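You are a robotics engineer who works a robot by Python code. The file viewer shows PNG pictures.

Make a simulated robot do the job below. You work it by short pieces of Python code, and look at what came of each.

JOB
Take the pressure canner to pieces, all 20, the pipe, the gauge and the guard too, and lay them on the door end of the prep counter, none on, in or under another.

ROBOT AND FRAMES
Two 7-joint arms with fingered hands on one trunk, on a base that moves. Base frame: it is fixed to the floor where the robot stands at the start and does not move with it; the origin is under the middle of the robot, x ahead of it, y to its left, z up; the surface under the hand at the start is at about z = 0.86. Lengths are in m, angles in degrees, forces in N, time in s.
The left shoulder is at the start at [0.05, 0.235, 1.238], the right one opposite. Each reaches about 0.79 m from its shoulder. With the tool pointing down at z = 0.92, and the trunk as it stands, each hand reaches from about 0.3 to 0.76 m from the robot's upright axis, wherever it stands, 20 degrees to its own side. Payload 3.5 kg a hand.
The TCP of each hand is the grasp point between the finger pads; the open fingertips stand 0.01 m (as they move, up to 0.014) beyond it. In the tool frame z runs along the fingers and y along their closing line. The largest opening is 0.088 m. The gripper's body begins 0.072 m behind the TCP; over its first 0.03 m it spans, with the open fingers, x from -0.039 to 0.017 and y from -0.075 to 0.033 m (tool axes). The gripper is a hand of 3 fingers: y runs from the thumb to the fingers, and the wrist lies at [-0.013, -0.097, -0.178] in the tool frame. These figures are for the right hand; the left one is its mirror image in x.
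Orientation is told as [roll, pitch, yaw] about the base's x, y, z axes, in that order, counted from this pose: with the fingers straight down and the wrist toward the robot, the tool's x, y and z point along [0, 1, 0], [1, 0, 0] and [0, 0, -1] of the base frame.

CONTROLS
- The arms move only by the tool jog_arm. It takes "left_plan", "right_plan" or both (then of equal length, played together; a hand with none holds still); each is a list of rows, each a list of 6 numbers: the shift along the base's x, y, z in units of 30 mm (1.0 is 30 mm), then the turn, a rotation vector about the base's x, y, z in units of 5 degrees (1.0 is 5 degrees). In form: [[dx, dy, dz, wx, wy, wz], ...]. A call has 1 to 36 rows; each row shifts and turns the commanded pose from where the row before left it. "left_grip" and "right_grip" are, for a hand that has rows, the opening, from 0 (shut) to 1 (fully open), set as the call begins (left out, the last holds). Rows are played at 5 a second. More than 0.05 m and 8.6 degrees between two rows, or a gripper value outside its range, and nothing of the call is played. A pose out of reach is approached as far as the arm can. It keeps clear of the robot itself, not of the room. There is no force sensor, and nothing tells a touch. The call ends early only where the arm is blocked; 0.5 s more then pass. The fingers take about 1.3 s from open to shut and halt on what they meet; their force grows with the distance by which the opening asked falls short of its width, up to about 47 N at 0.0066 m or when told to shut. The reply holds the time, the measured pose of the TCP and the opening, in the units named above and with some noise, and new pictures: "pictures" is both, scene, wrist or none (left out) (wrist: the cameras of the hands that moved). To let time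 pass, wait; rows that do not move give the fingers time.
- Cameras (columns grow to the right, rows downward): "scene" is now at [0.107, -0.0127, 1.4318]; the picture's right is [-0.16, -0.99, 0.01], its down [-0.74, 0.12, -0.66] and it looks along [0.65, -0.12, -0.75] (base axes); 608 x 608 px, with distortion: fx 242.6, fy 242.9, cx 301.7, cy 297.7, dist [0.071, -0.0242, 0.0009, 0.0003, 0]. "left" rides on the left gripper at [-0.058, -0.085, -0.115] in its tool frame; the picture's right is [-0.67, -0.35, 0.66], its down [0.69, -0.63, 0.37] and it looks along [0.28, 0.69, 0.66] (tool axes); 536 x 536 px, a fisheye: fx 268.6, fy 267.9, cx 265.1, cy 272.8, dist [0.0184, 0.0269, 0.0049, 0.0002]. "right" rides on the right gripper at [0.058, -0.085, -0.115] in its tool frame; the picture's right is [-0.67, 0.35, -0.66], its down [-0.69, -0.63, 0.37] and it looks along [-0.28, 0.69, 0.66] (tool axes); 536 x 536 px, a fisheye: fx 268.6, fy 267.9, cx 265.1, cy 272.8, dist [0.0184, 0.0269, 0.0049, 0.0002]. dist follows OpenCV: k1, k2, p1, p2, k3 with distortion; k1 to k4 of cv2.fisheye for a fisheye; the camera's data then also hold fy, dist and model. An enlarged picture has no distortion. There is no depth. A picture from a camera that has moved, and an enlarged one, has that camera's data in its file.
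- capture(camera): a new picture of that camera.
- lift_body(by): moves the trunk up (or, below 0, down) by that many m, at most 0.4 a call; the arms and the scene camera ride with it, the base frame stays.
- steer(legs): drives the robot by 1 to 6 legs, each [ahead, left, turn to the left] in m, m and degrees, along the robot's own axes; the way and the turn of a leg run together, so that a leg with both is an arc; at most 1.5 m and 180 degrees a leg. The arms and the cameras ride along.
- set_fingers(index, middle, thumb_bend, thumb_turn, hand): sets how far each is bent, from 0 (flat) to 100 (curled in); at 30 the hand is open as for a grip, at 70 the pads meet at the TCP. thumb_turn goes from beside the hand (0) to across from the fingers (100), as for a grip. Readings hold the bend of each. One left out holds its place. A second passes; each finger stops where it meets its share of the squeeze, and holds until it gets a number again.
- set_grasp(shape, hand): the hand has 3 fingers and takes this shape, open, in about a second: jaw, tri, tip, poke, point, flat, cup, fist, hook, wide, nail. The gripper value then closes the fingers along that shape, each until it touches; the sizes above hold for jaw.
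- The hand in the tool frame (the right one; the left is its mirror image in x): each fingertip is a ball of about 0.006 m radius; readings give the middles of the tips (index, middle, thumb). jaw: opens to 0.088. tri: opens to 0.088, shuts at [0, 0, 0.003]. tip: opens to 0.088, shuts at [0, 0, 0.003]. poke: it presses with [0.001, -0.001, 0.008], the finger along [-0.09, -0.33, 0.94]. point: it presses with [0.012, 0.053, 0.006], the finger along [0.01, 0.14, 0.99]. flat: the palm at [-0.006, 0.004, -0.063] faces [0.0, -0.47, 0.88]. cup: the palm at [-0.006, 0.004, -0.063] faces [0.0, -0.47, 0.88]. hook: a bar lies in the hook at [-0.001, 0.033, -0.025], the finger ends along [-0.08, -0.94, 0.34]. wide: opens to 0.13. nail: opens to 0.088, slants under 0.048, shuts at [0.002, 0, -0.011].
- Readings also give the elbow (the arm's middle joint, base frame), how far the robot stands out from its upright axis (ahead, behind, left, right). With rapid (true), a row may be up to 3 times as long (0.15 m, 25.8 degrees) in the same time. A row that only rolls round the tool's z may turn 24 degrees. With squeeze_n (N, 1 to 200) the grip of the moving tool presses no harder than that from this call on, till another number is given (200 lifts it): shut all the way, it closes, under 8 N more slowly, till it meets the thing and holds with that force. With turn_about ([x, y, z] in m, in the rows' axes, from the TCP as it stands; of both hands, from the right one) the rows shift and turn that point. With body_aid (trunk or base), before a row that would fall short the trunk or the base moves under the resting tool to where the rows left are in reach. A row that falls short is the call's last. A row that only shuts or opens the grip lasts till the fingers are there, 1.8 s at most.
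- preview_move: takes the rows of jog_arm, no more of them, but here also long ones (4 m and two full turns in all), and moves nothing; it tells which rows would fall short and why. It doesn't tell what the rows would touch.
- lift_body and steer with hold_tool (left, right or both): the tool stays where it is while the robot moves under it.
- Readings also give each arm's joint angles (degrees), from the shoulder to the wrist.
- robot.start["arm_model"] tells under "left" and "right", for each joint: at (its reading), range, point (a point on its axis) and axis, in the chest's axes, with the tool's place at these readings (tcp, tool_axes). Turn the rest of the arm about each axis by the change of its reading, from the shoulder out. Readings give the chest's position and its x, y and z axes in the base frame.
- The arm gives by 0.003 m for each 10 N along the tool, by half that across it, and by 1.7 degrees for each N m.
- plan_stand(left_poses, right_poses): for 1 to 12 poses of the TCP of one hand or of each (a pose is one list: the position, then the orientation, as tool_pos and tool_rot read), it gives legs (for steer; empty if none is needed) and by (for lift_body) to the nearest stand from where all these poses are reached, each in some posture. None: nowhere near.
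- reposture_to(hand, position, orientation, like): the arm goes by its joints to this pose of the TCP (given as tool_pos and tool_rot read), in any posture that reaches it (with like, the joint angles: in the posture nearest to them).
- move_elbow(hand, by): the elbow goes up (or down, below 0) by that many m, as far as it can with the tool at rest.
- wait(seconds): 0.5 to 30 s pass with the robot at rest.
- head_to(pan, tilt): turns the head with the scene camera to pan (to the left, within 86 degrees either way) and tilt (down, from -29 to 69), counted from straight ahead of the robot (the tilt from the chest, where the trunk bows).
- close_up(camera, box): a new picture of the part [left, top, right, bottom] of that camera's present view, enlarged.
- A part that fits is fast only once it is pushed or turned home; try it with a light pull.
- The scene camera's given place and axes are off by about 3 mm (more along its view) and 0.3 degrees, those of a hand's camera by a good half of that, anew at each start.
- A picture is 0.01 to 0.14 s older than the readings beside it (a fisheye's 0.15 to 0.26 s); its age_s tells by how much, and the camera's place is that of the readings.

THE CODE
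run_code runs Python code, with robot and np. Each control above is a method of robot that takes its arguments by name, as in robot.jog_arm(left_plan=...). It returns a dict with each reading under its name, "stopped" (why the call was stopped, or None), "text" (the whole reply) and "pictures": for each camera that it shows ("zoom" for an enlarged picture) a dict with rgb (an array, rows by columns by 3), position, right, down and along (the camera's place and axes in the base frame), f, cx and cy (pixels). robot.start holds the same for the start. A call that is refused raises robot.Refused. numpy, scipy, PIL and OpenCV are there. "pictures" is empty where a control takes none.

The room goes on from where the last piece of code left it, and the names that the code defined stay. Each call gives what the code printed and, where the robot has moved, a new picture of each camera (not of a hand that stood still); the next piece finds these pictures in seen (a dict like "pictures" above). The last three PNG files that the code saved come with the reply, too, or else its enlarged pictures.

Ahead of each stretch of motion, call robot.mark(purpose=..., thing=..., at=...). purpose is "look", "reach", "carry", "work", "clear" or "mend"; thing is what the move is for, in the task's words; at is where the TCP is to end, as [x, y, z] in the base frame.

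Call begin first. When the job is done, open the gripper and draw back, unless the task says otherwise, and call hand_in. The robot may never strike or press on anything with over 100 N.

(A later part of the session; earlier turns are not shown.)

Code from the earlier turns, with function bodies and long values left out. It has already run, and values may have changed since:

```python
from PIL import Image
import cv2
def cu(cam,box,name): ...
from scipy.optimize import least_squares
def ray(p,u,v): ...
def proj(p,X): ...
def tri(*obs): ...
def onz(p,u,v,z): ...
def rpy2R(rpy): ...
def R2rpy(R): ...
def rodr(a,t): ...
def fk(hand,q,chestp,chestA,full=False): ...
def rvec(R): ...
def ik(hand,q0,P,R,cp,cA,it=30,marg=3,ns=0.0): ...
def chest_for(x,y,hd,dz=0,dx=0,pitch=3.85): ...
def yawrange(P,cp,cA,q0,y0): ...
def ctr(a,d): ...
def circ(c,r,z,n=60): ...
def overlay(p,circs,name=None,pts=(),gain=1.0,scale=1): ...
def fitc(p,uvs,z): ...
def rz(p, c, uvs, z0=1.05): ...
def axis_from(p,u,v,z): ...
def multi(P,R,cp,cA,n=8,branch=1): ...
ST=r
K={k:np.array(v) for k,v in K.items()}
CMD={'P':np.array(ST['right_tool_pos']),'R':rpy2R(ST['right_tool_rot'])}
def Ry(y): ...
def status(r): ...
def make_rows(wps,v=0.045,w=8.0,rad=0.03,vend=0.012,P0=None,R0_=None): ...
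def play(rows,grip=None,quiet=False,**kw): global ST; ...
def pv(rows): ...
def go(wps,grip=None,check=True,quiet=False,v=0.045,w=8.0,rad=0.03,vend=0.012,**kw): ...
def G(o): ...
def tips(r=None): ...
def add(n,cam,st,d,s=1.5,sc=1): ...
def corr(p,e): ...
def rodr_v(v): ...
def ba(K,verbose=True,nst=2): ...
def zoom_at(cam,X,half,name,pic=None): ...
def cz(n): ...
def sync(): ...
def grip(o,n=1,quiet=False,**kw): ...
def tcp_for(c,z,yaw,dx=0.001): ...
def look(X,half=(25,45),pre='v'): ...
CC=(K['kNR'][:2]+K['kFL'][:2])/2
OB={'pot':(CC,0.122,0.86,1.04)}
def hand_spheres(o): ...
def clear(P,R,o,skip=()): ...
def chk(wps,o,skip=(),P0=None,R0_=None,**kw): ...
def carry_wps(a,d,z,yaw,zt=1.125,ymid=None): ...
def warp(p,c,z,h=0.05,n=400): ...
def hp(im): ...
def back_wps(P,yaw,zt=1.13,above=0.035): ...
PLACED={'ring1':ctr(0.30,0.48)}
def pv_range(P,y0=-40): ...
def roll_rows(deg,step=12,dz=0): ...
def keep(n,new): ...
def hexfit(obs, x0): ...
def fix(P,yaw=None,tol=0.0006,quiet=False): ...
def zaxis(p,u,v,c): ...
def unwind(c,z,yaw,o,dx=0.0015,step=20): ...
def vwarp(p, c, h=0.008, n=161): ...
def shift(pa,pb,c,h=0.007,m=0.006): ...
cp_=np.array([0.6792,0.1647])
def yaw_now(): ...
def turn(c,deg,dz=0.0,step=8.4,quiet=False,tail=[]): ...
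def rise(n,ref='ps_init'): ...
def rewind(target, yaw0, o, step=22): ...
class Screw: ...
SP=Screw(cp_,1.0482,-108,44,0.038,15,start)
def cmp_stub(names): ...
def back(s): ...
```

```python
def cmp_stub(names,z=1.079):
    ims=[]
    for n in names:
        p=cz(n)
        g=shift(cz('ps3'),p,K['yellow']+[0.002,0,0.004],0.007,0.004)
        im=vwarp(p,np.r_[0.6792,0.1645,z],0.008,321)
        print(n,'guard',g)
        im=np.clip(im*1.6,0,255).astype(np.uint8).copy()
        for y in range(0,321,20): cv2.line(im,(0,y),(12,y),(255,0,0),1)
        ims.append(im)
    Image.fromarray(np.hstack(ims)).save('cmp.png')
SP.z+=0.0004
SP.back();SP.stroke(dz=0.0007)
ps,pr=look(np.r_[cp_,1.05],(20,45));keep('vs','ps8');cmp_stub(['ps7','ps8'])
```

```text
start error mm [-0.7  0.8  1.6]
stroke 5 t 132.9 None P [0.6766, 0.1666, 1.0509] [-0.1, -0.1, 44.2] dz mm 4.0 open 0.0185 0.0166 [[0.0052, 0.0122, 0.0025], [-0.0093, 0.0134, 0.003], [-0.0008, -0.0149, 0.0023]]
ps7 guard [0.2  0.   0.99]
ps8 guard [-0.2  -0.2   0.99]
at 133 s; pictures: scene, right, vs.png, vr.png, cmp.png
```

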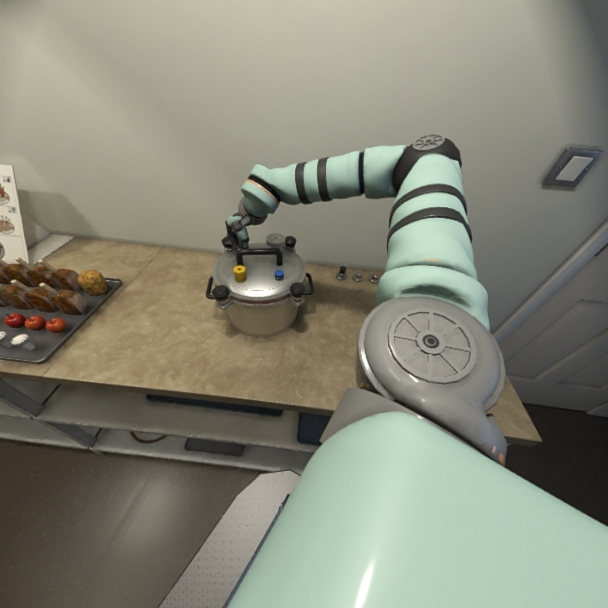

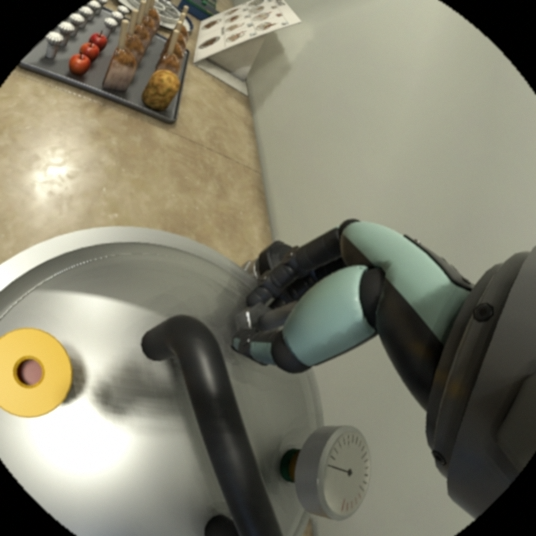

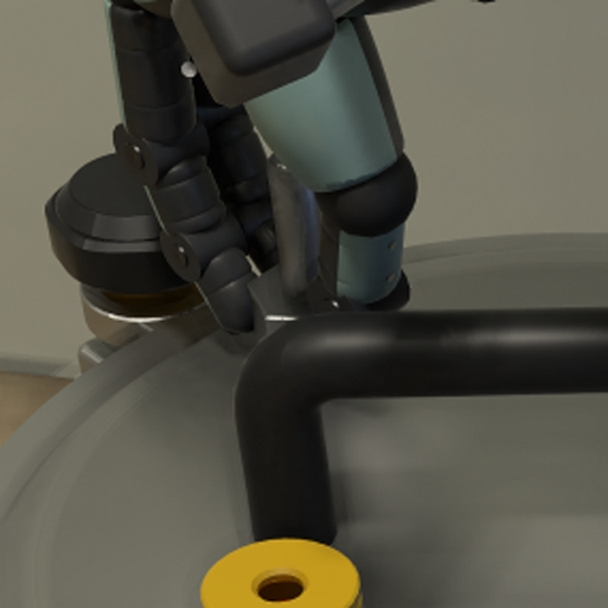

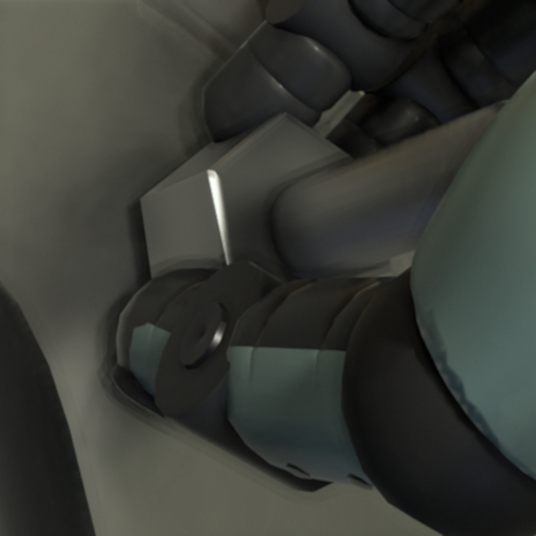

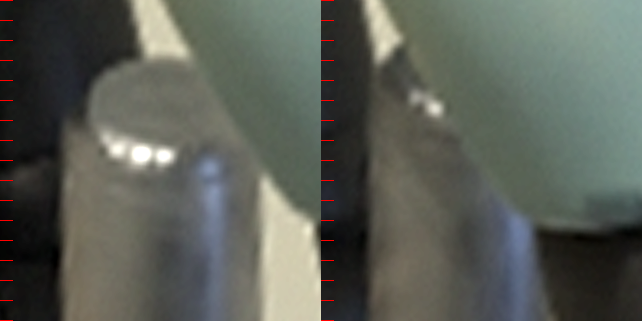

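```python
robot.mark(purpose='carry',thing='pipe',at=list(np.r_[ctr(0.30,0.41),0.875]))
play([[0,0,x/30,0,0,0] for x in(3,4,5,7,9,12,10,5)])
ps,pr=look(np.array(ST['right_tool_pos'])-[0,0,0.015],(25,60))
```

```text
t 135.4 stop None P [0.6765, 0.1696, 1.1053] [0.1, -0.1, 44.1] open 0.0166 q [97.0, 96.7, -95.4, 98.3, -109.8, 57.7, -160.0] elb [0.4907, -0.1689, 1.3187]
   tips [[0.0052, 0.0122, 0.0025], [-0.0093, 0.0134, 0.003], [-0.0008, -0.0149, 0.0023]] bend [66.0, 64.0, 61.0, 100.0]
at 135 s; pictures: scene, right, vs.png, vr.png
```

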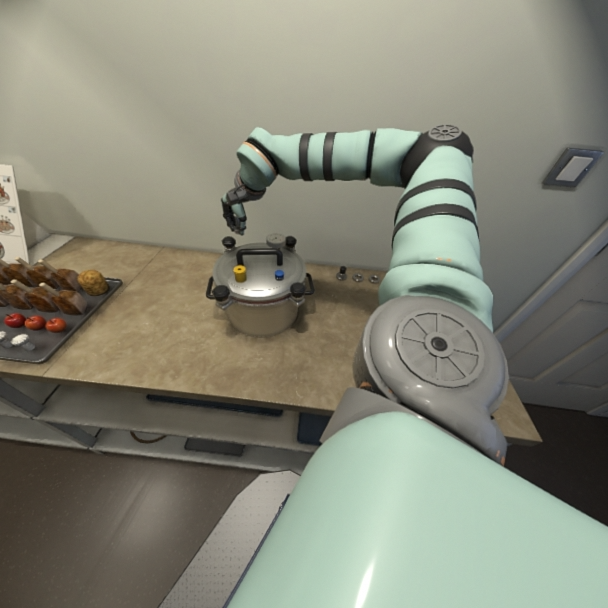

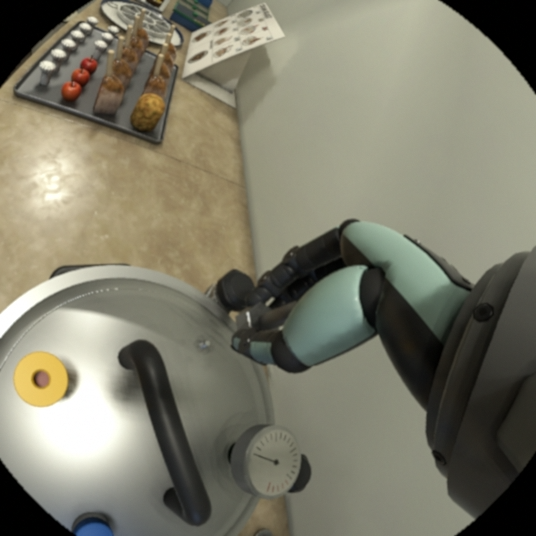

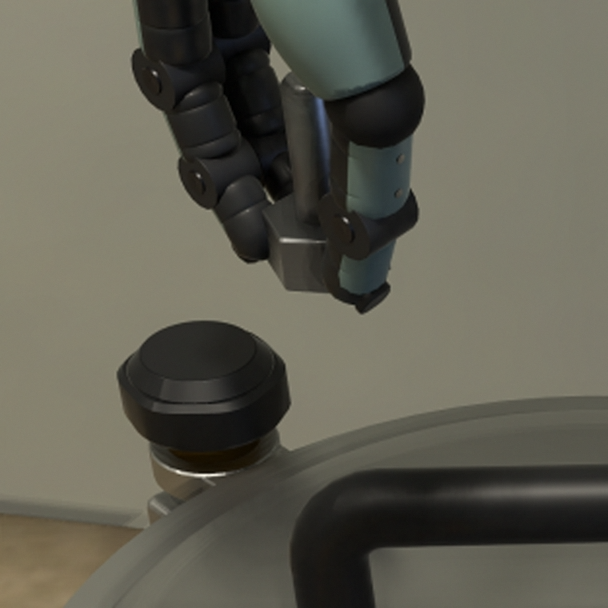

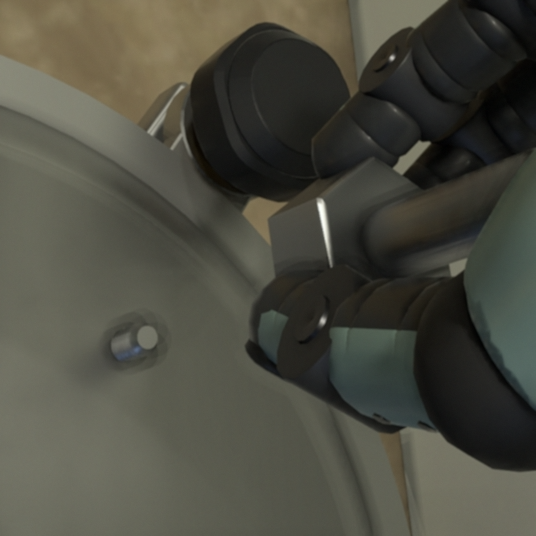

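```python
del OB['pipe']
def addplaced(name,p,r,h): PLACED[name]=np.array(p);OB['p_'+name]=(np.array(p),r,0.86,0.861+h)
addplaced('ring1',ctr(0.30,0.48),0.02,0.008);addplaced('ring2',ctr(0.36,0.48),0.02,0.008);addplaced('weight',ctr(0.42,0.48),0.02,0.042)
sync()
p=ctr(0.30,0.415);c=CMD['P']
W=[(np.r_[c[:2]+(p-c[:2])*0.15,1.13],25),(np.r_[p+(c[:2]-p)*0.14,1.115],-35),(np.r_[p,0.94],-45),(np.r_[p,0.872],-45)]
assert chk(W,0.022)>0.005
go(W,vend=0.006)
robot.mark(purpose='clear',thing='pipe',at=list(CMD['P']+[0,0,0.07]))
grip(0.04)
addplaced('pipe',p,0.013,0.042)
_=look(CMD['P'],(25,60))
_=zoom_at('scene',[0.62,0.113,1.04],50,'t6');overlay(cz('t6'),[],'t6',list(K.values()))
```

```text
rows 18 fingers (0.02, 'p_ring1', 17) body (0.056, 'p_ring1', 17) | every row is in reach
t 139.5 stop None P [0.7092, -0.2681, 0.8718] [-0.1, 0.2, -44.7] open 0.0158 q [62.3, 105.4, -123.7, 86.2, -131.6, 38.9, -65.2] elb [0.4659, -0.2376, 1.2877]
   tips [[0.0052, 0.0122, 0.0025], [-0.0093, 0.0134, 0.003], [0.0008, -0.0144, 0.0017]] bend [65.0, 64.0, 62.0, 100.0]
t 140.9 stop None P [0.7127, -0.2687, 0.8728] [-0.1, 0.2, -44.8] open 0.039 q [62.3, 105.3, -123.7, 86.1, -131.4, 38.9, -65.3] elb [0.4659, -0.2376, 1.2877]
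   tips [[0.0045, 0.0252, 0.0026], [-0.0087, 0.026, 0.0034], [0.0004, -0.0254, 0.0023]] bend [52.0, 52.0, 53.0, 100.0]
at 141 s; pictures: scene, right, vs.png, vr.png, t6.png
```

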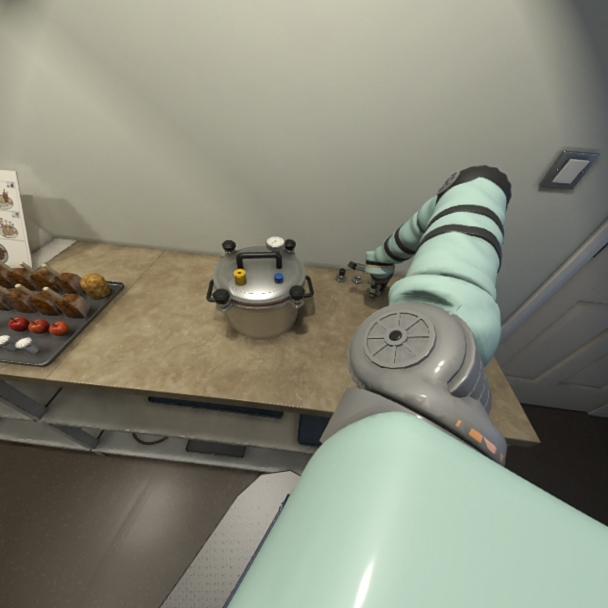

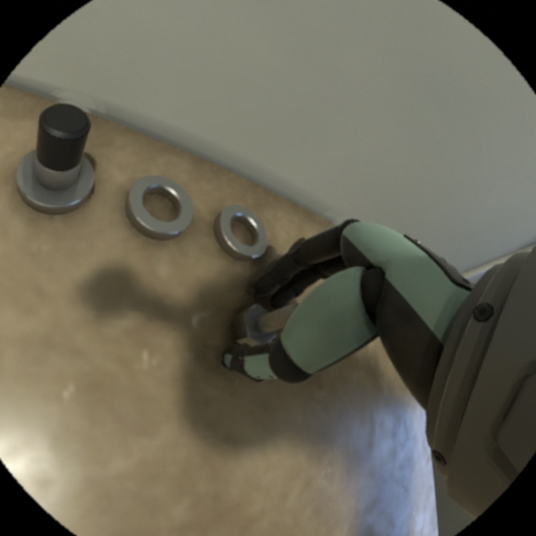

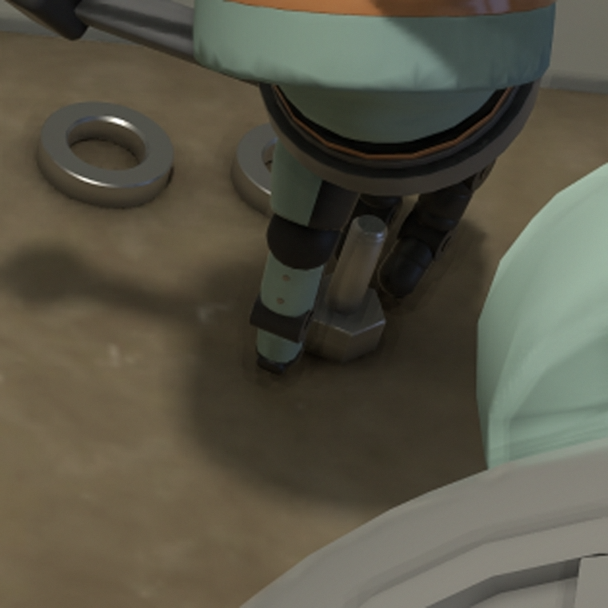

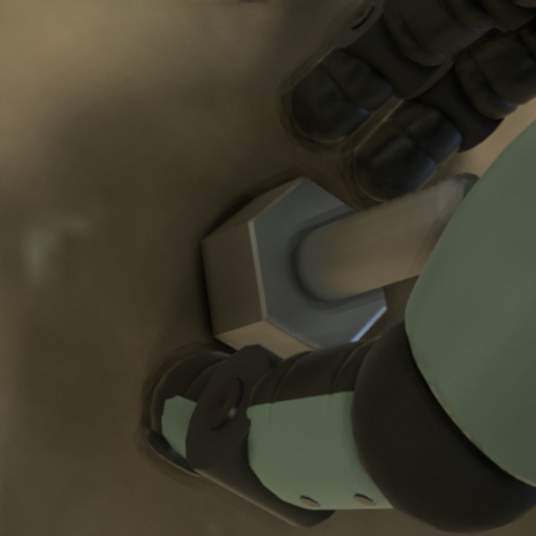

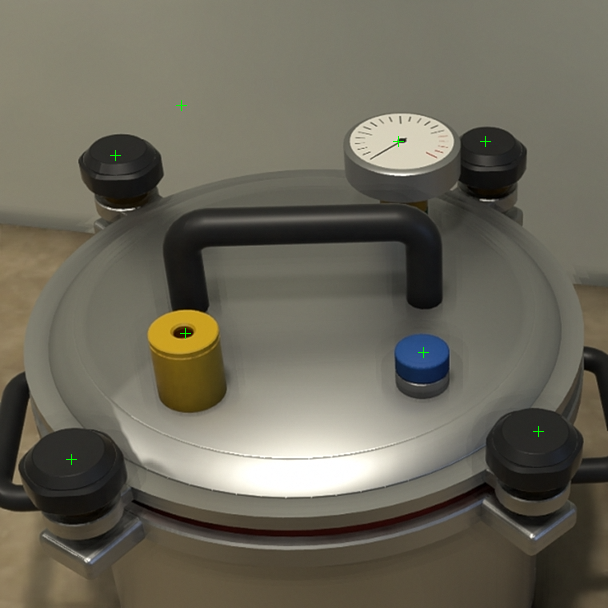

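```python
K['kFR']=np.r_[K['kNR'][:2]+K['kFL'][:2]-K['kNL'][:2],1.05]
K0={k:v.copy() for k,v in K.items()};CC0=(K['kNR'][:2]+K['kFL'][:2])/2;OB0={k:(np.array(v[0]),)+tuple(v[1:]) for k,v in OB.items()}
POSE=np.zeros(3)
def tf(X,x):
    X=np.array(X,float).copy();X[:2]=rodr_v([0,0,x[2]])[:2,:2]@(X[:2]-CC0)+CC0+x[:2];return X
def repose(obs):
    global POSE,CC
    def f(x): return np.concatenate([(proj(p,tf(K0[k],x))[0]-uv)/s for p,k,uv,s in obs])
    s=least_squares(f,POSE,x_scale=0.001);POSE=s.x;print('pose mm,deg',(POSE[:2]*1000).round(1),np.degrees(POSE[2]).round(2),'res',np.abs(s.fun).max().round(1))
    for k in K0: K[k]=tf(K0[k],POSE)
    CC=tf(CC0,POSE)
    for k in list(OB):
        if not k.startswith('p_') and k in OB0: OB[k]=(tf(OB0[k][0],POSE),)+OB0[k][1:]
p=cz('t6')
repose([(p,k,np.array(uv),1.5) for k,uv in {'blue':(422,352),'yellow':(183,331),'gauge':(402,141),'kNL':(70,455),'kNR':(535,432),'kFR':(491,142),'kFL':(121,151)}.items()])
print(K)
cg=K['gauge'][:2]
P=tcp_for(cg,1.0735,-115,0.001)
sync()
c=CMD['P'];u=(P[:2]-c[:2])/np.linalg.norm(P[:2]-c[:2])
W=[(c+[0,0,0.08],None),(np.r_[c[:2]+u*0.05,1.115],-60),(np.r_[P[:2],1.12],-115),(P,-115)]
chk(W,0.064,rad=0.022)
for y in range(-115,50,20): print(y,clear(P,Ry(y),0.062,('pot','gauge')))
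```

```text
pose mm,deg [ 0.8 -0.7] -1.11 res 1.1
{'blue': array([0.5718, 0.0627, 1.0528]), 'yellow': array([0.5642, 0.1539, 1.069 ]), 'weight': array([0.6791, 0.1638, 1.1006]), 'gauge': array([0.6894, 0.0729, 1.0777]), 'kNL': array([0.5142, 0.1921, 1.0504]), 'kNR': array([0.5274, 0.0191, 1.0497]), 'kFR': array([0.735 , 0.0326, 1.05  ]), 'kFL': array([0.7218, 0.2056, 1.0492])}
rows 16 fingers (0.002, 'gauge', 15) body (0.014, 'p_pipe', 0) | every row is in reach
-115 [(np.float64(0.028062050662409063), 'lidhandle8'), (np.float64(0.04763663502179127), 'lidhandle8')]
-95 [(np.float64(0.02184318668528833), 'kFR'), (np.float64(0.049854181949040836), 'lidhandle6')]
-75 [(np.float64(0.014865588611628195), 'kFR'), (np.float64(0.044352901199759195), 'lidhandle5')]
-55 [(np.float64(0.012744854326573608), 'kFR'), (np.float64(0.03606279847312255), 'lidhandle5')]
-35 [(np.float64(0.012695679856746793), 'kFR'), (np.float64(0.030253282754678087), 'lidhandle6')]
-15 [(np.float64(0.006920243594040027), 'lidhandle6'), (np.float64(0.027211695203394535), 'lidhandle7')]
5 [(np.float64(0.004283826687613717), 'lidhandle8'), (np.float64(0.026342861713070067), 'lidhandle8')]
25 [(np.float64(0.008789016635743), 'lidhandle8'), (np.float64(0.027682055083241976), 'lidhandle8')]
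45 [(np.float64(0.022011476935502896), 'lidhandle8'), (np.float64(0.033100308335664824), 'lidhandle8')]
at 141 s; pictures: scene
```

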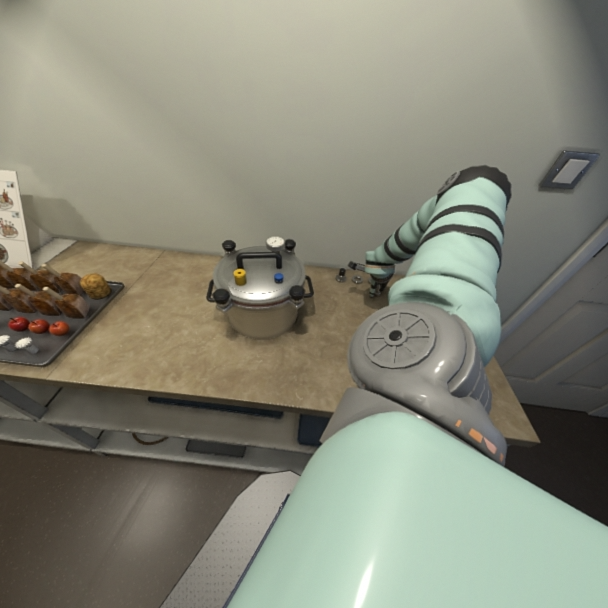

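```python
def approach(P,yaw,o,W,above=0.016):
    W=list(W);W[-1]=(P+[0,0,above],yaw)
    go(W,grip=G(o),rad=0.022,vend=0.012,quiet=True)
    e=P-np.array(ST['right_tool_pos']);e[:2]*=0.7
    play([list(e/0.03*f)+[0,0,0] for f in(0.45,0.35,0.2)])
    print('   error mm',((P-np.array(ST['right_tool_pos']))*1000).round(1))
robot.mark(purpose='reach',thing='gauge',at=list(P))
approach(P,-115,0.064,W)
ps,pr=look(np.r_[cg,1.072],(25,60))
overlay(pr,[(cg,0.0263,1.0775),(cg,0.0263,1.063)],'vr',tips(),gain=1.2)
```

```text
t 145.4 stop None P [0.6895, 0.0742, 1.0748] [0.4, -0.3, -115.3] open 0.0624 q [94.5, 68.9, -106.9, 52.9, -134.3, 150.0, -78.3] elb [0.5133, -0.0309, 1.3005]
   tips [[0.004, 0.0377, 0.0033], [-0.0087, 0.0384, 0.003], [0.0, -0.0392, 0.0025]] bend [41.0, 41.0, 42.0, 99.0]
   error mm [ 0.8 -1.7 -1.3]
at 145 s; pictures: scene, right, vs.png, vr.png
```

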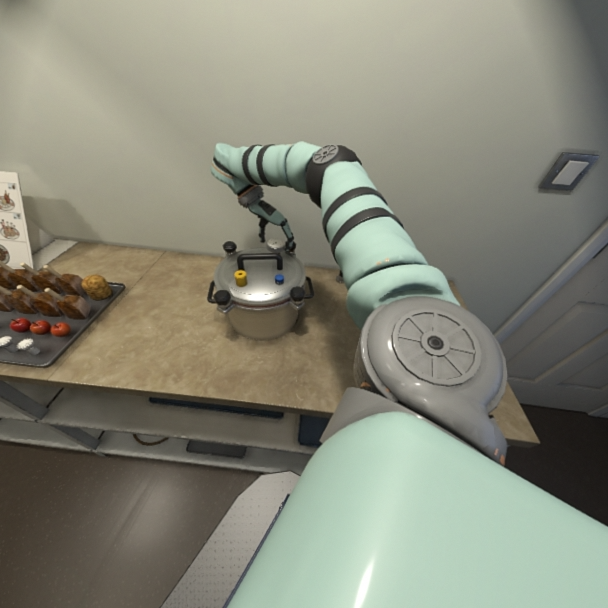

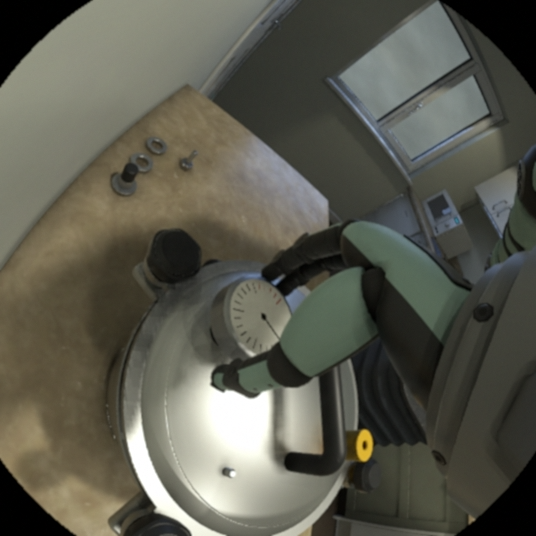

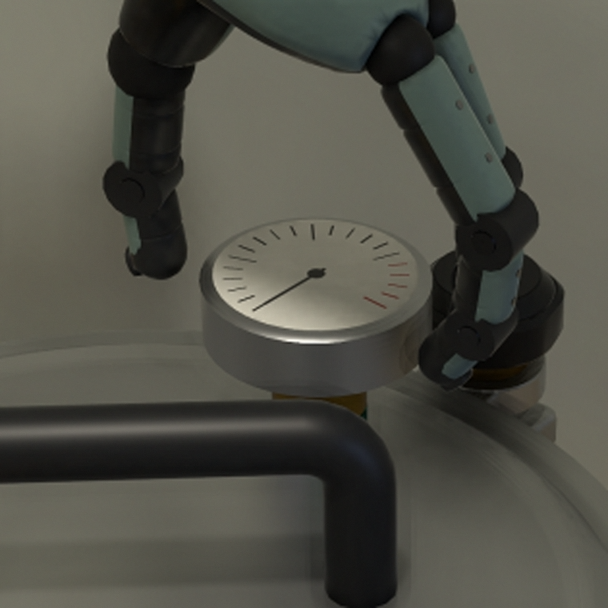

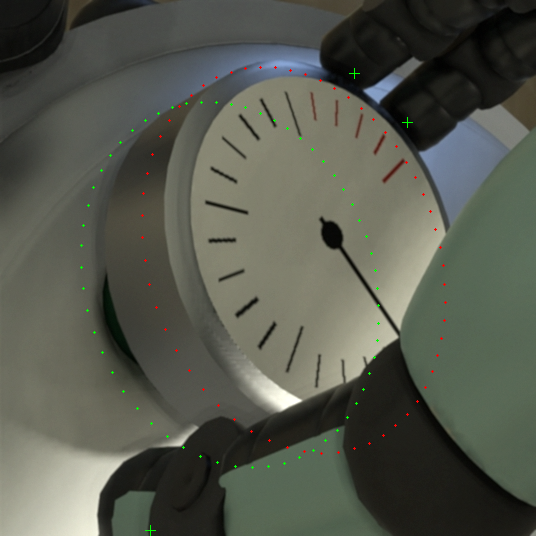

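```python
keep('vs','g0s');keep('vr','g0r')
X,res=tri((cz('g0s'),316,272),(cz('g0r'),331,235));print(X,res,K['gauge'])
print('top rim',rz(cz('g0r'),X,[(165,200),(200,110),(260,62),(175,280),(215,370)],1.078),rz(cz('g0s'),X,[(199,283),(433,275),(320,343),(316,217)],1.078))
print('bottom rim',rz(cz('g0r'),X,[(103,250),(120,160),(125,350)],1.06),rz(cz('g0s'),X,[(203,335),(310,394),(250,384),(400,372)],1.06))
print(tips())
```

```text
[0.6874 0.0721 1.0798] [0.898 0.898] [0.6894 0.0729 1.0777]
top rim (array([0.0263, 1.0796]), np.float64(0.0007)) (array([0.0261, 1.0778]), np.float64(0.0008))
bottom rim (array([0.0274, 1.0667]), np.float64(0.0001)) (array([0.0265, 1.0649]), np.float64(0.0015))
[[0.677  0.0384 1.0717]
 [0.6652 0.0432 1.0719]
 [0.7063 0.1096 1.0721]]
at 145 s; pictures: none, as the robot has not moved
```

```python
cg=np.array([0.688,0.0722])
robot.mark(purpose='work',thing='gauge',at=list(np.r_[cg,1.075]))
SG=Screw(cg,1.0748,-115,42,0.063,15,CMD['P']+[-0.001,-0.002,0])
SG.stroke(dz=0.0005,pull=0)
ps,pr=look(np.r_[cg,1.072],(25,60))
```

```text
stroke 1 t 151.3 None P [0.6846, 0.0751, 1.0755] [0.0, -0.3, 42.1] dz mm 2.3 open 0.0443 0.0428 [[0.0058, 0.0283, 0.0028], [-0.0088, 0.0295, 0.0031], [0.0001, -0.0282, 0.0017]]
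at 151 s; pictures: scene, right, vs.png, vr.png
```

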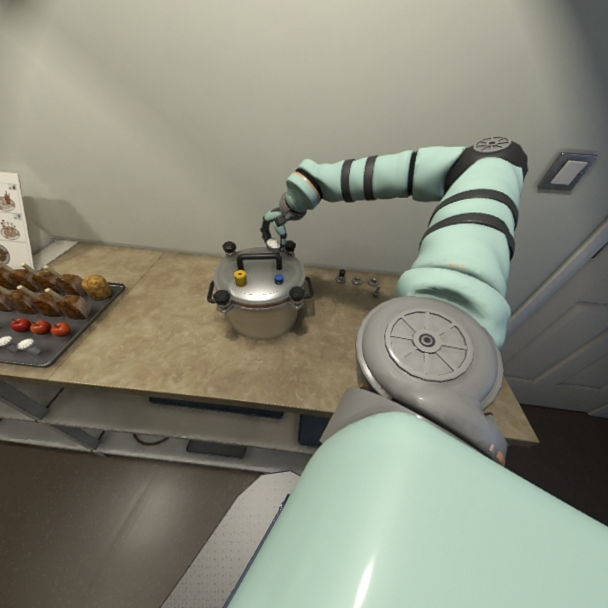

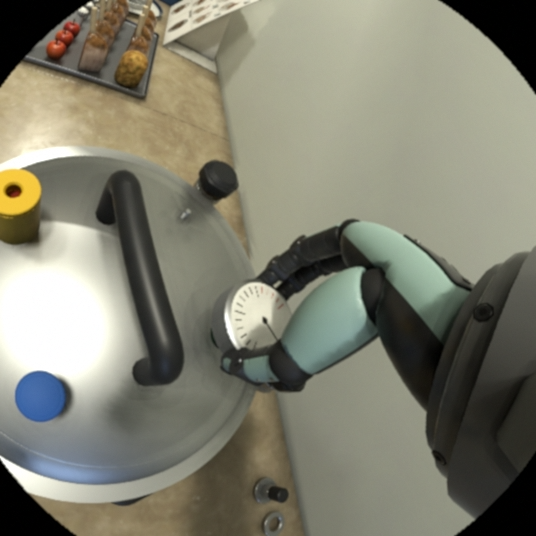

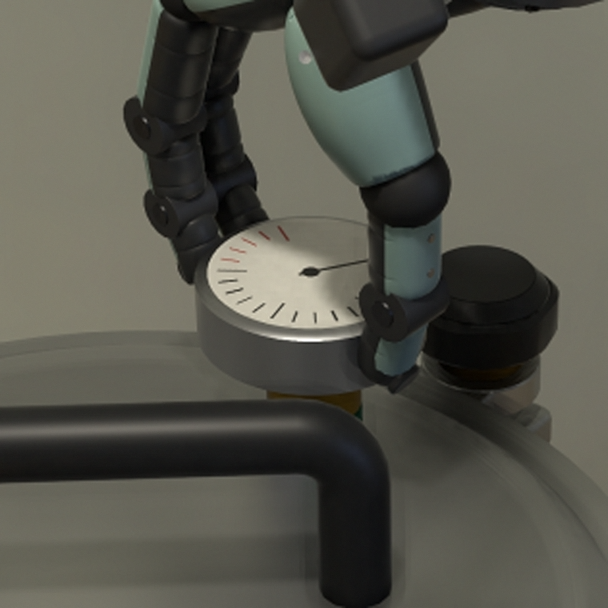

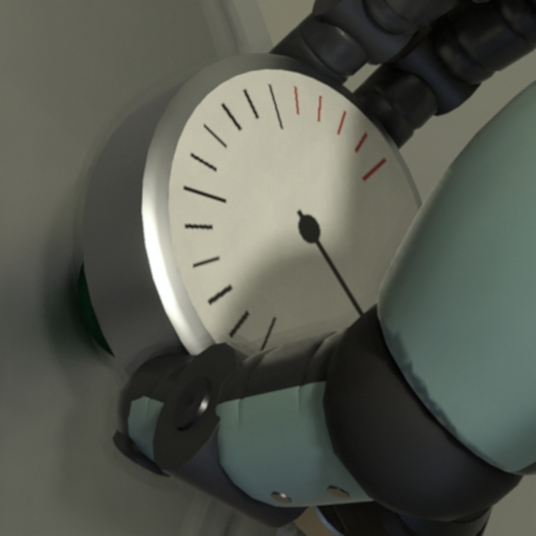

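```python
keep('vs','g1s');SG.o=0.061;SG.z=1.0752
for i in range(2):
    SG.back();SG.stroke(dz=0.0005,pull=0);SG.z+=0.0004
ps,pr=look(np.r_[cg,1.072],(25,60));keep('vs','g3s')
def grise(n,ref='g0s'):
    a=shift(cz(ref),cz(n),np.r_[cg[0],cg[1]+0.012,1.056],0.006,0.008);g=shift(cz(ref),cz(n),[0.63,0.064,1.076],0.011,0.004);print(n,'gauge',a,'handle',g)
grise('g1s');grise('g3s')
```

```text
start error mm [-0.1 -1.6  0.3]
stroke 2 t 160.8 None P [0.6858, 0.0745, 1.0743] [0.0, 0.0, 42.0] dz mm 0.7 open 0.0443 0.0422 [[0.0042, 0.0283, 0.004], [-0.0091, 0.0281, 0.0041], [0.0001, -0.0293, 0.0021]]
   start error mm [ 1.5 -0.1  2.4]
stroke 3 t 169.9 None P [0.6857, 0.0737, 1.0738] [-0.1, -0.2, 42.0] dz mm 0.8 open 0.0454 0.0425 [[0.0051, 0.0259, 0.0026], [-0.0088, 0.0273, 0.0039], [0.0004, -0.0296, 0.0014]]
g1s gauge [-0.3  0.5  1. ] handle [-0.2   0.    0.97]
g3s gauge [0.1 1.6 1. ] handle [-0.3   0.1   0.93]
at 170 s; pictures: scene, vs.png, vr.png
```

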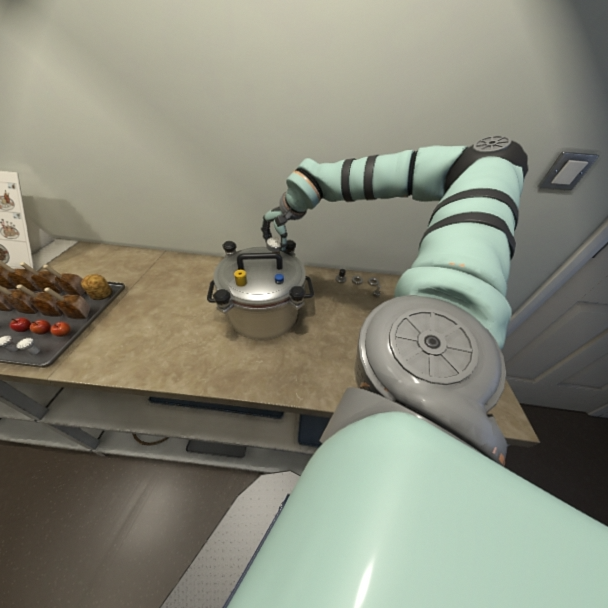

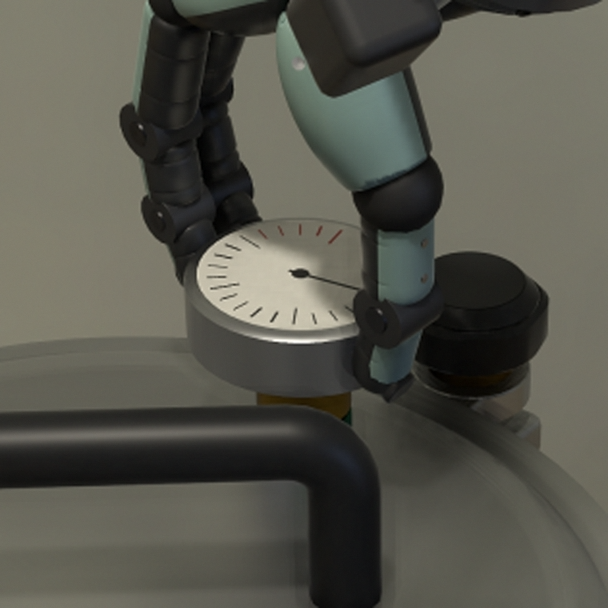

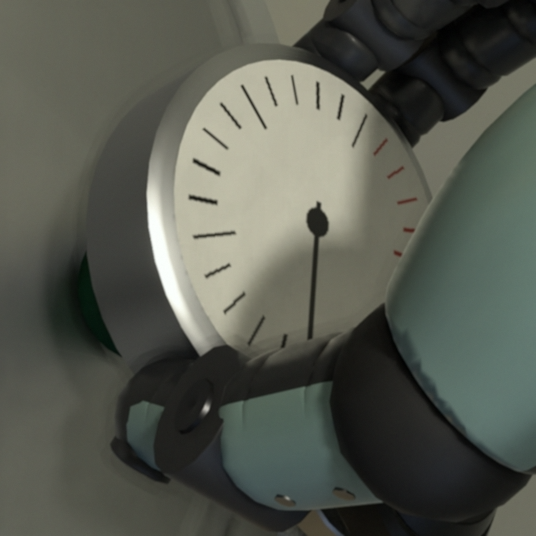

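```python
def run_screw(S_,measure,last,per,nmax,dz=0.002,tol=0.4):
    for i in range(nmax):
        S_.back();S_.stroke(dz=dz,pull=0);S_.z+=per/1000
        h=measure();print('   rise',round(h,2),'step',round(h-last,2))
        if ST['stopped'] or abs(h-last-per)>tol: return h,True
        last=h
    return last,False
def m_gauge():
    zoom_at('scene',np.r_[cg,1.072],25,'vs')
    a=shift(cz('g0s'),cz('vs'),np.r_[cg[0],cg[1]+0.012,1.056],0.006,0.009);g=shift(cz('g0s'),cz('vs'),[0.63,0.064,1.076],0.011,0.004);print('  ',a,g)
    return a[1]-g[1]
print(run_screw(SG,m_gauge,1.5,0.5,5))
ps,pr=look(np.r_[cg,1.072],(25,60))
```

```text
start error mm [-0.5 -0.5  1.5]
stroke 4 t 179.6 None P [0.6843, 0.0745, 1.0755] [-0.2, -0.1, 41.9] dz mm 1.3 open 0.0449 0.0428 [[0.0052, 0.0281, 0.0025], [-0.0092, 0.0292, 0.0038], [0.0001, -0.0287, 0.0032]]
   [0.7  2.   0.99] [-0.1  -0.1   0.92]
   rise 2.1 step 0.6
   start error mm [0.1 1.3 1.5]
stroke 5 t 189.0 None P [0.6866, 0.0753, 1.0773] [-0.2, -0.3, 41.8] dz mm 2.4 open 0.0451 0.0416 [[0.0061, 0.0256, 0.0041], [-0.0086, 0.0272, 0.0034], [-0.0001, -0.0302, 0.0022]]
   [0.7  2.5  0.99] [ 0.2  -0.2   0.91]
   rise 2.7 step 0.6
   start error mm [0.6 1.8 0.9]
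stroke 6 t 199.8 None P [0.6869, 0.0749, 1.0774] [-0.1, -0.3, 41.9] dz mm 1.5 open 0.0437 0.0416 [[0.0054, 0.0261, 0.0046], [-0.0095, 0.0251, 0.0046], [0.0014, -0.0307, 0.0017]]
   [-0.4  3.4  1. ] [-0.1  -0.1   0.91]
   rise 3.5 step 0.8
   start error mm [ 0.3 -0.5 -0.7]
stroke 7 t 209.0 None P [0.6865, 0.0736, 1.0768] [-0.2, -0.2, 41.7] dz mm -1.3 open 0.0455 0.0428 [[0.0058, 0.0282, 0.0027], [-0.0093, 0.0284, 0.0047], [0.0011, -0.0291, 0.0035]]
   [0.3 3.8 1. ] [ 0.3  -0.2   0.91]
   rise 4.0 step 0.5
   start error mm [ 0.5 -1.1  1.8]
stroke 8 t 218.7 None P [0.686, 0.0736, 1.0783] [0.0, -0.1, 41.9] dz mm 2.6 open 0.0442 0.0431 [[0.0068, 0.0278, 0.0037], [-0.0094, 0.0278, 0.0027], [0.0003, -0.0292, 0.0028]]
   [-0.1  4.5  1. ] [-0.1  -0.1   0.91]
   rise 4.6 step 0.6
(np.float64(4.6), False)
at 219 s; pictures: scene, right, vs.png, vr.png
```

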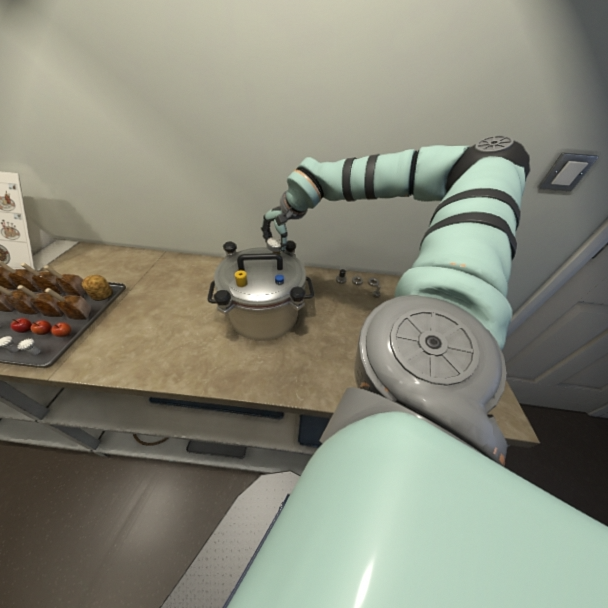

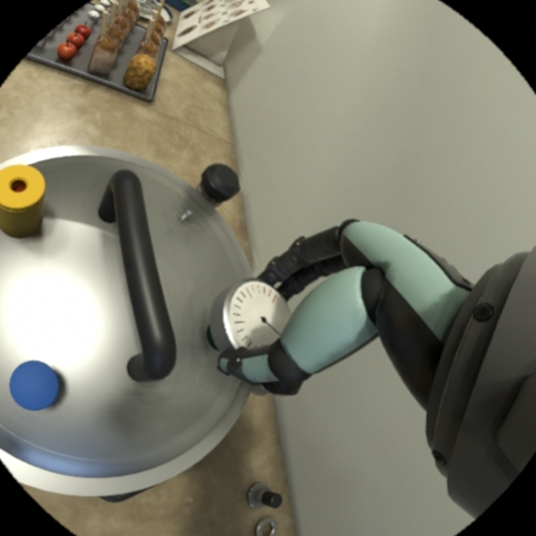

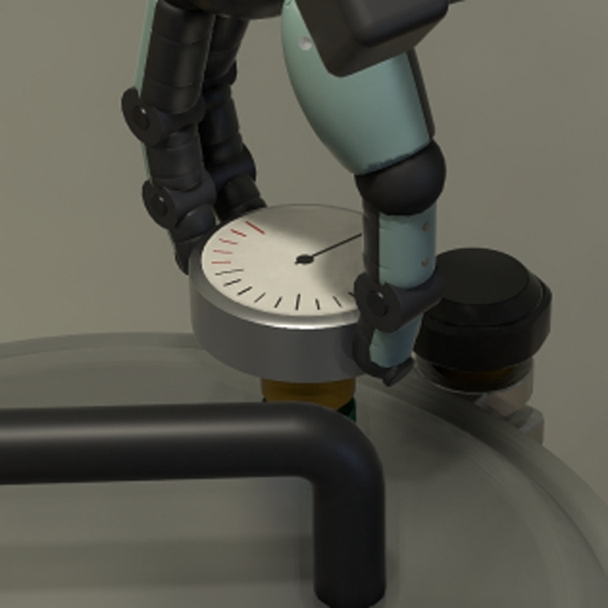

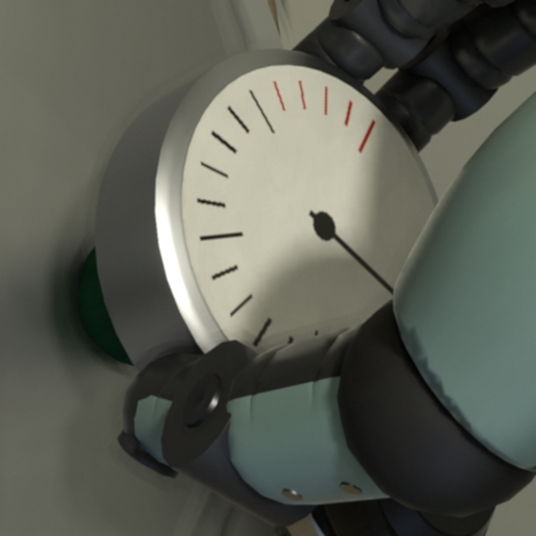

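```python
SG.z=1.0785
print(run_screw(SG,m_gauge,4.6,0.57,3,dz=0.003))
ps,pr=look(np.r_[cg,1.072],(25,60))
```

```text
start error mm [-1.7 -1.5  1.2]
stroke 9 t 228.2 None P [0.6855, 0.074, 1.0791] [-0.2, -0.4, 41.9] dz mm 1.6 open 0.0467 0.0431 [[0.0066, 0.0288, 0.0042], [-0.0085, 0.0308, 0.0026], [0.0009, -0.0279, 0.0019]]
   [0.9  4.8  0.99] [ 0.1  -0.2   0.91]
   rise 5.0 step 0.4
   start error mm [0.7 1.7 0.3]
stroke 10 t 236.6 None P [0.6887, 0.075, 1.0822] [-0.1, -0.1, 41.5] dz mm 3.7 open 0.046 0.0423 [[0.0052, 0.0256, 0.0028], [-0.0095, 0.0269, 0.0028], [0.0014, -0.0313, 0.0029]]
   [0.9  8.9  0.99] [ 0.1  -0.1   0.89]
   rise 9.0 step 4.0
(np.float64(9.0), True)
at 237 s; pictures: scene, right, vs.png, vr.png
```

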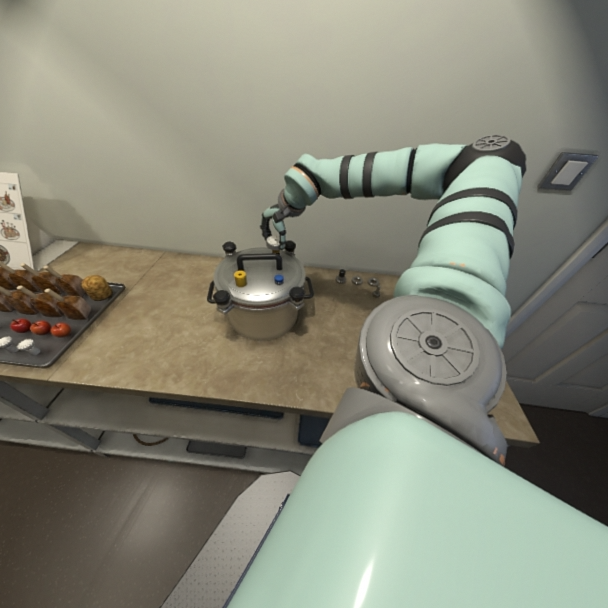

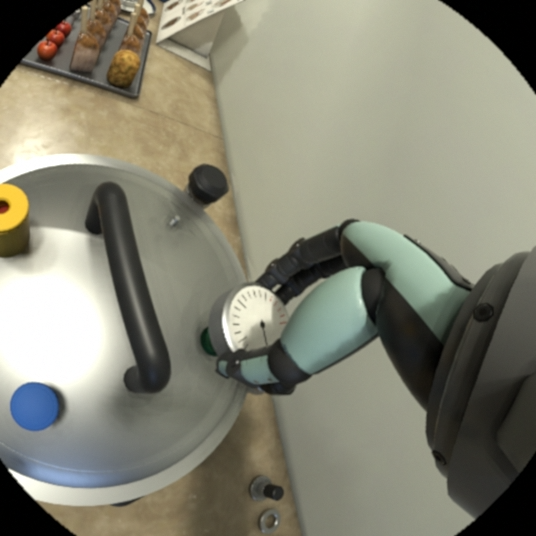

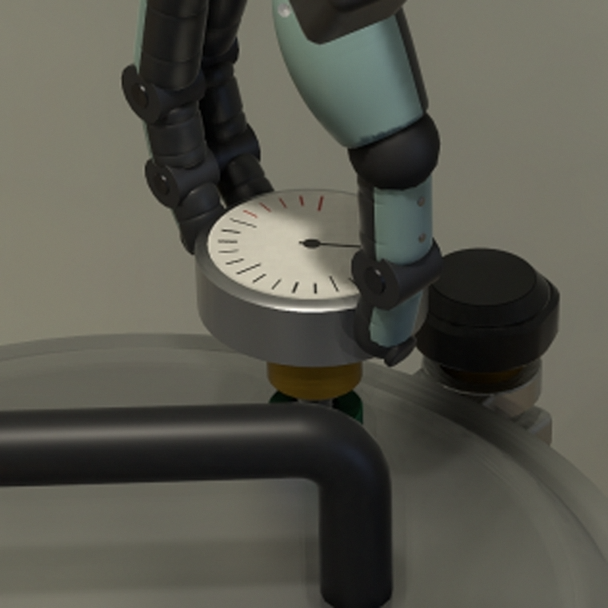

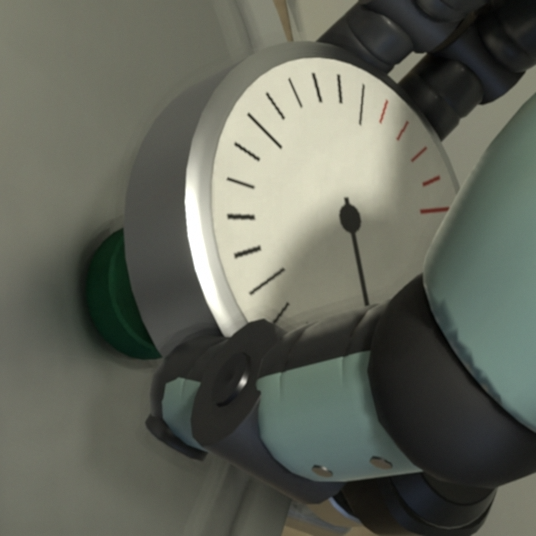

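```python
robot.mark(purpose='carry',thing='gauge',at=list(np.r_[ctr(0.425,0.41),0.895]))
play([[0,0,x/30,0,0,0] for x in(3,5,7,10,12,9,4)])
ps,pr=look(np.array(ST['right_tool_pos'])-[0,0,0.04],(30,70))
```

```text
t 238.3 stop None P [0.6889, 0.0765, 1.1337] [0.0, 0.1, 41.4] open 0.0418 q [96.8, 110.0, -95.9, 101.5, -104.5, 58.5, -170.2] elb [0.4561, -0.2326, 1.3316]
   tips [[0.0052, 0.0256, 0.0028], [-0.0095, 0.0269, 0.0028], [0.0005, -0.0309, 0.0031]] bend [52.0, 51.0, 51.0, 100.0]
at 238 s; pictures: scene, right, vs.png, vr.png
```

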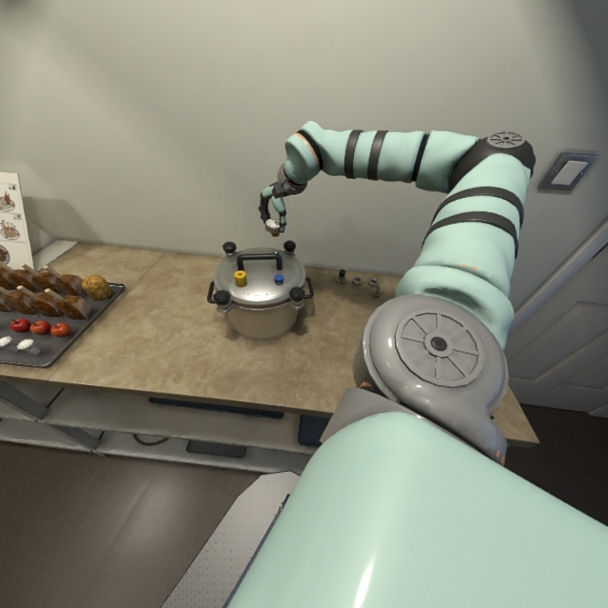

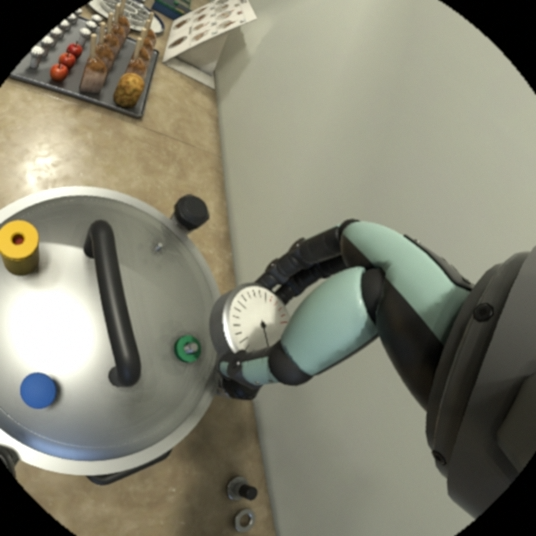

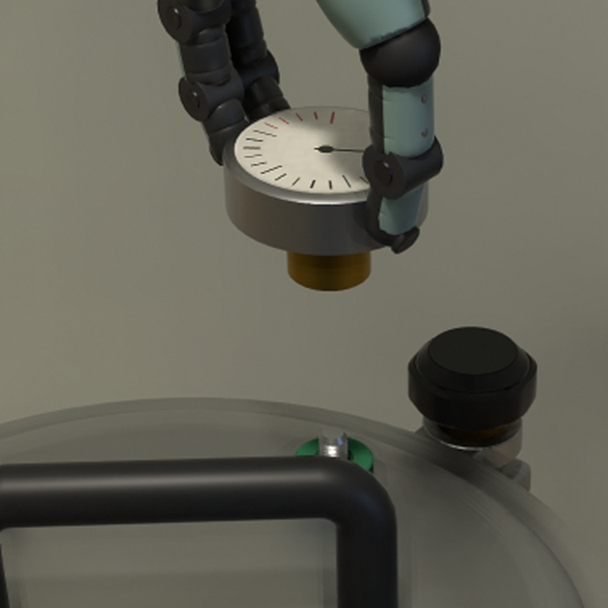

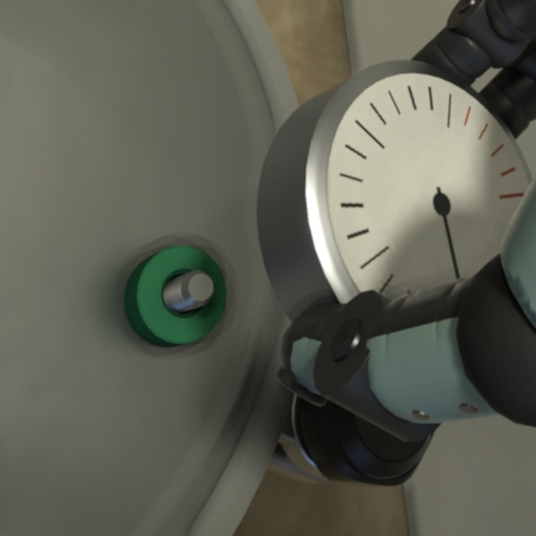

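```python
keep('vs','gs');keep('vr','gr')
X,res=tri((cz('gs'),325,149),(cz('gr'),442,203));print('hub',X,res,ST['right_tool_pos'])
print('foot',rz(cz('gs'),X,[(288,268),(371,268),(330,291),(305,287),(355,287)],1.10))
Xs,res=tri((cz('gs'),334,436),(cz('gr'),200,287));print('stud top',Xs,res)
print('seal top',rz(cz('gr'),Xs,[(137,292),(227,296),(185,246),(180,345),(150,262),(150,330)],1.045),rz(cz('gs'),Xs,[(295,455),(374,456),(310,441),(360,442)],1.045))
print('seal bottom',rz(cz('gr'),Xs,[(124,298),(135,268),(140,335),(165,347)],1.04))
```

```text
hub [0.689  0.0734 1.1366] [0.8355 0.8355] [0.6889, 0.0765, 1.1337]
foot (array([0.0109, 1.1025]), np.float64(0.0011))
stud top [0.6897 0.0737 1.0505] [1.1824 1.1824]
seal top (array([0.0115, 1.0425]), np.float64(0.0008)) (array([0.0114, 1.0425]), np.float64(0.0012))
seal bottom (array([0.0111, 1.035 ]), np.float64(0.0011))
at 238 s; pictures: none, as the robot has not moved
```

```python
OB.pop('gauge');cs_=np.array([0.689,0.0733])
def carry(a,d,z,yaw,o,zt=1.12,skip=(),run=True):
    sync();p=ctr(a,d);c=CMD['P'];y0=R2rpy(CMD['R'])[2]
    W=[(np.r_[c[:2]+(p-c[:2])*0.3,max(zt,c[2])],y0+(yaw-y0)*0.4),(np.r_[p+(c[:2]-p)*0.12,zt-0.015],yaw),(np.r_[p,z+0.07],yaw),(np.r_[p,z],yaw)]
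    m=chk(W,o,skip);print('   released:',clear(np.r_[p,z],Ry(yaw),o+0.016,skip))
    if run:
        assert m>0.004
        go(W,vend=0.005)
    return p
p=carry(0.425,0.405,0.8938,-45,0.05,zt=1.135)
_=look(CMD['P']-[0,0,0.015],(25,0))
```

```text
rows 18 fingers (0.016, 'p_weight', 17) body (-0.015, 'pothandle14', 17) | every row is in reach
   released: [(np.float64(0.011727595476702688), 'p_weight'), (np.float64(-0.014598247065841521), 'pothandle14')]
Traceback (most recent call last):
  File "code63", line 10, in <module>
    p=carry(0.425,0.405,0.8938,-45,0.05,zt=1.135)
  File "code63", line 7, in carry
    assert m>0.004
           ^^^^^^^
AssertionError
at 238 s; pictures: scene
```

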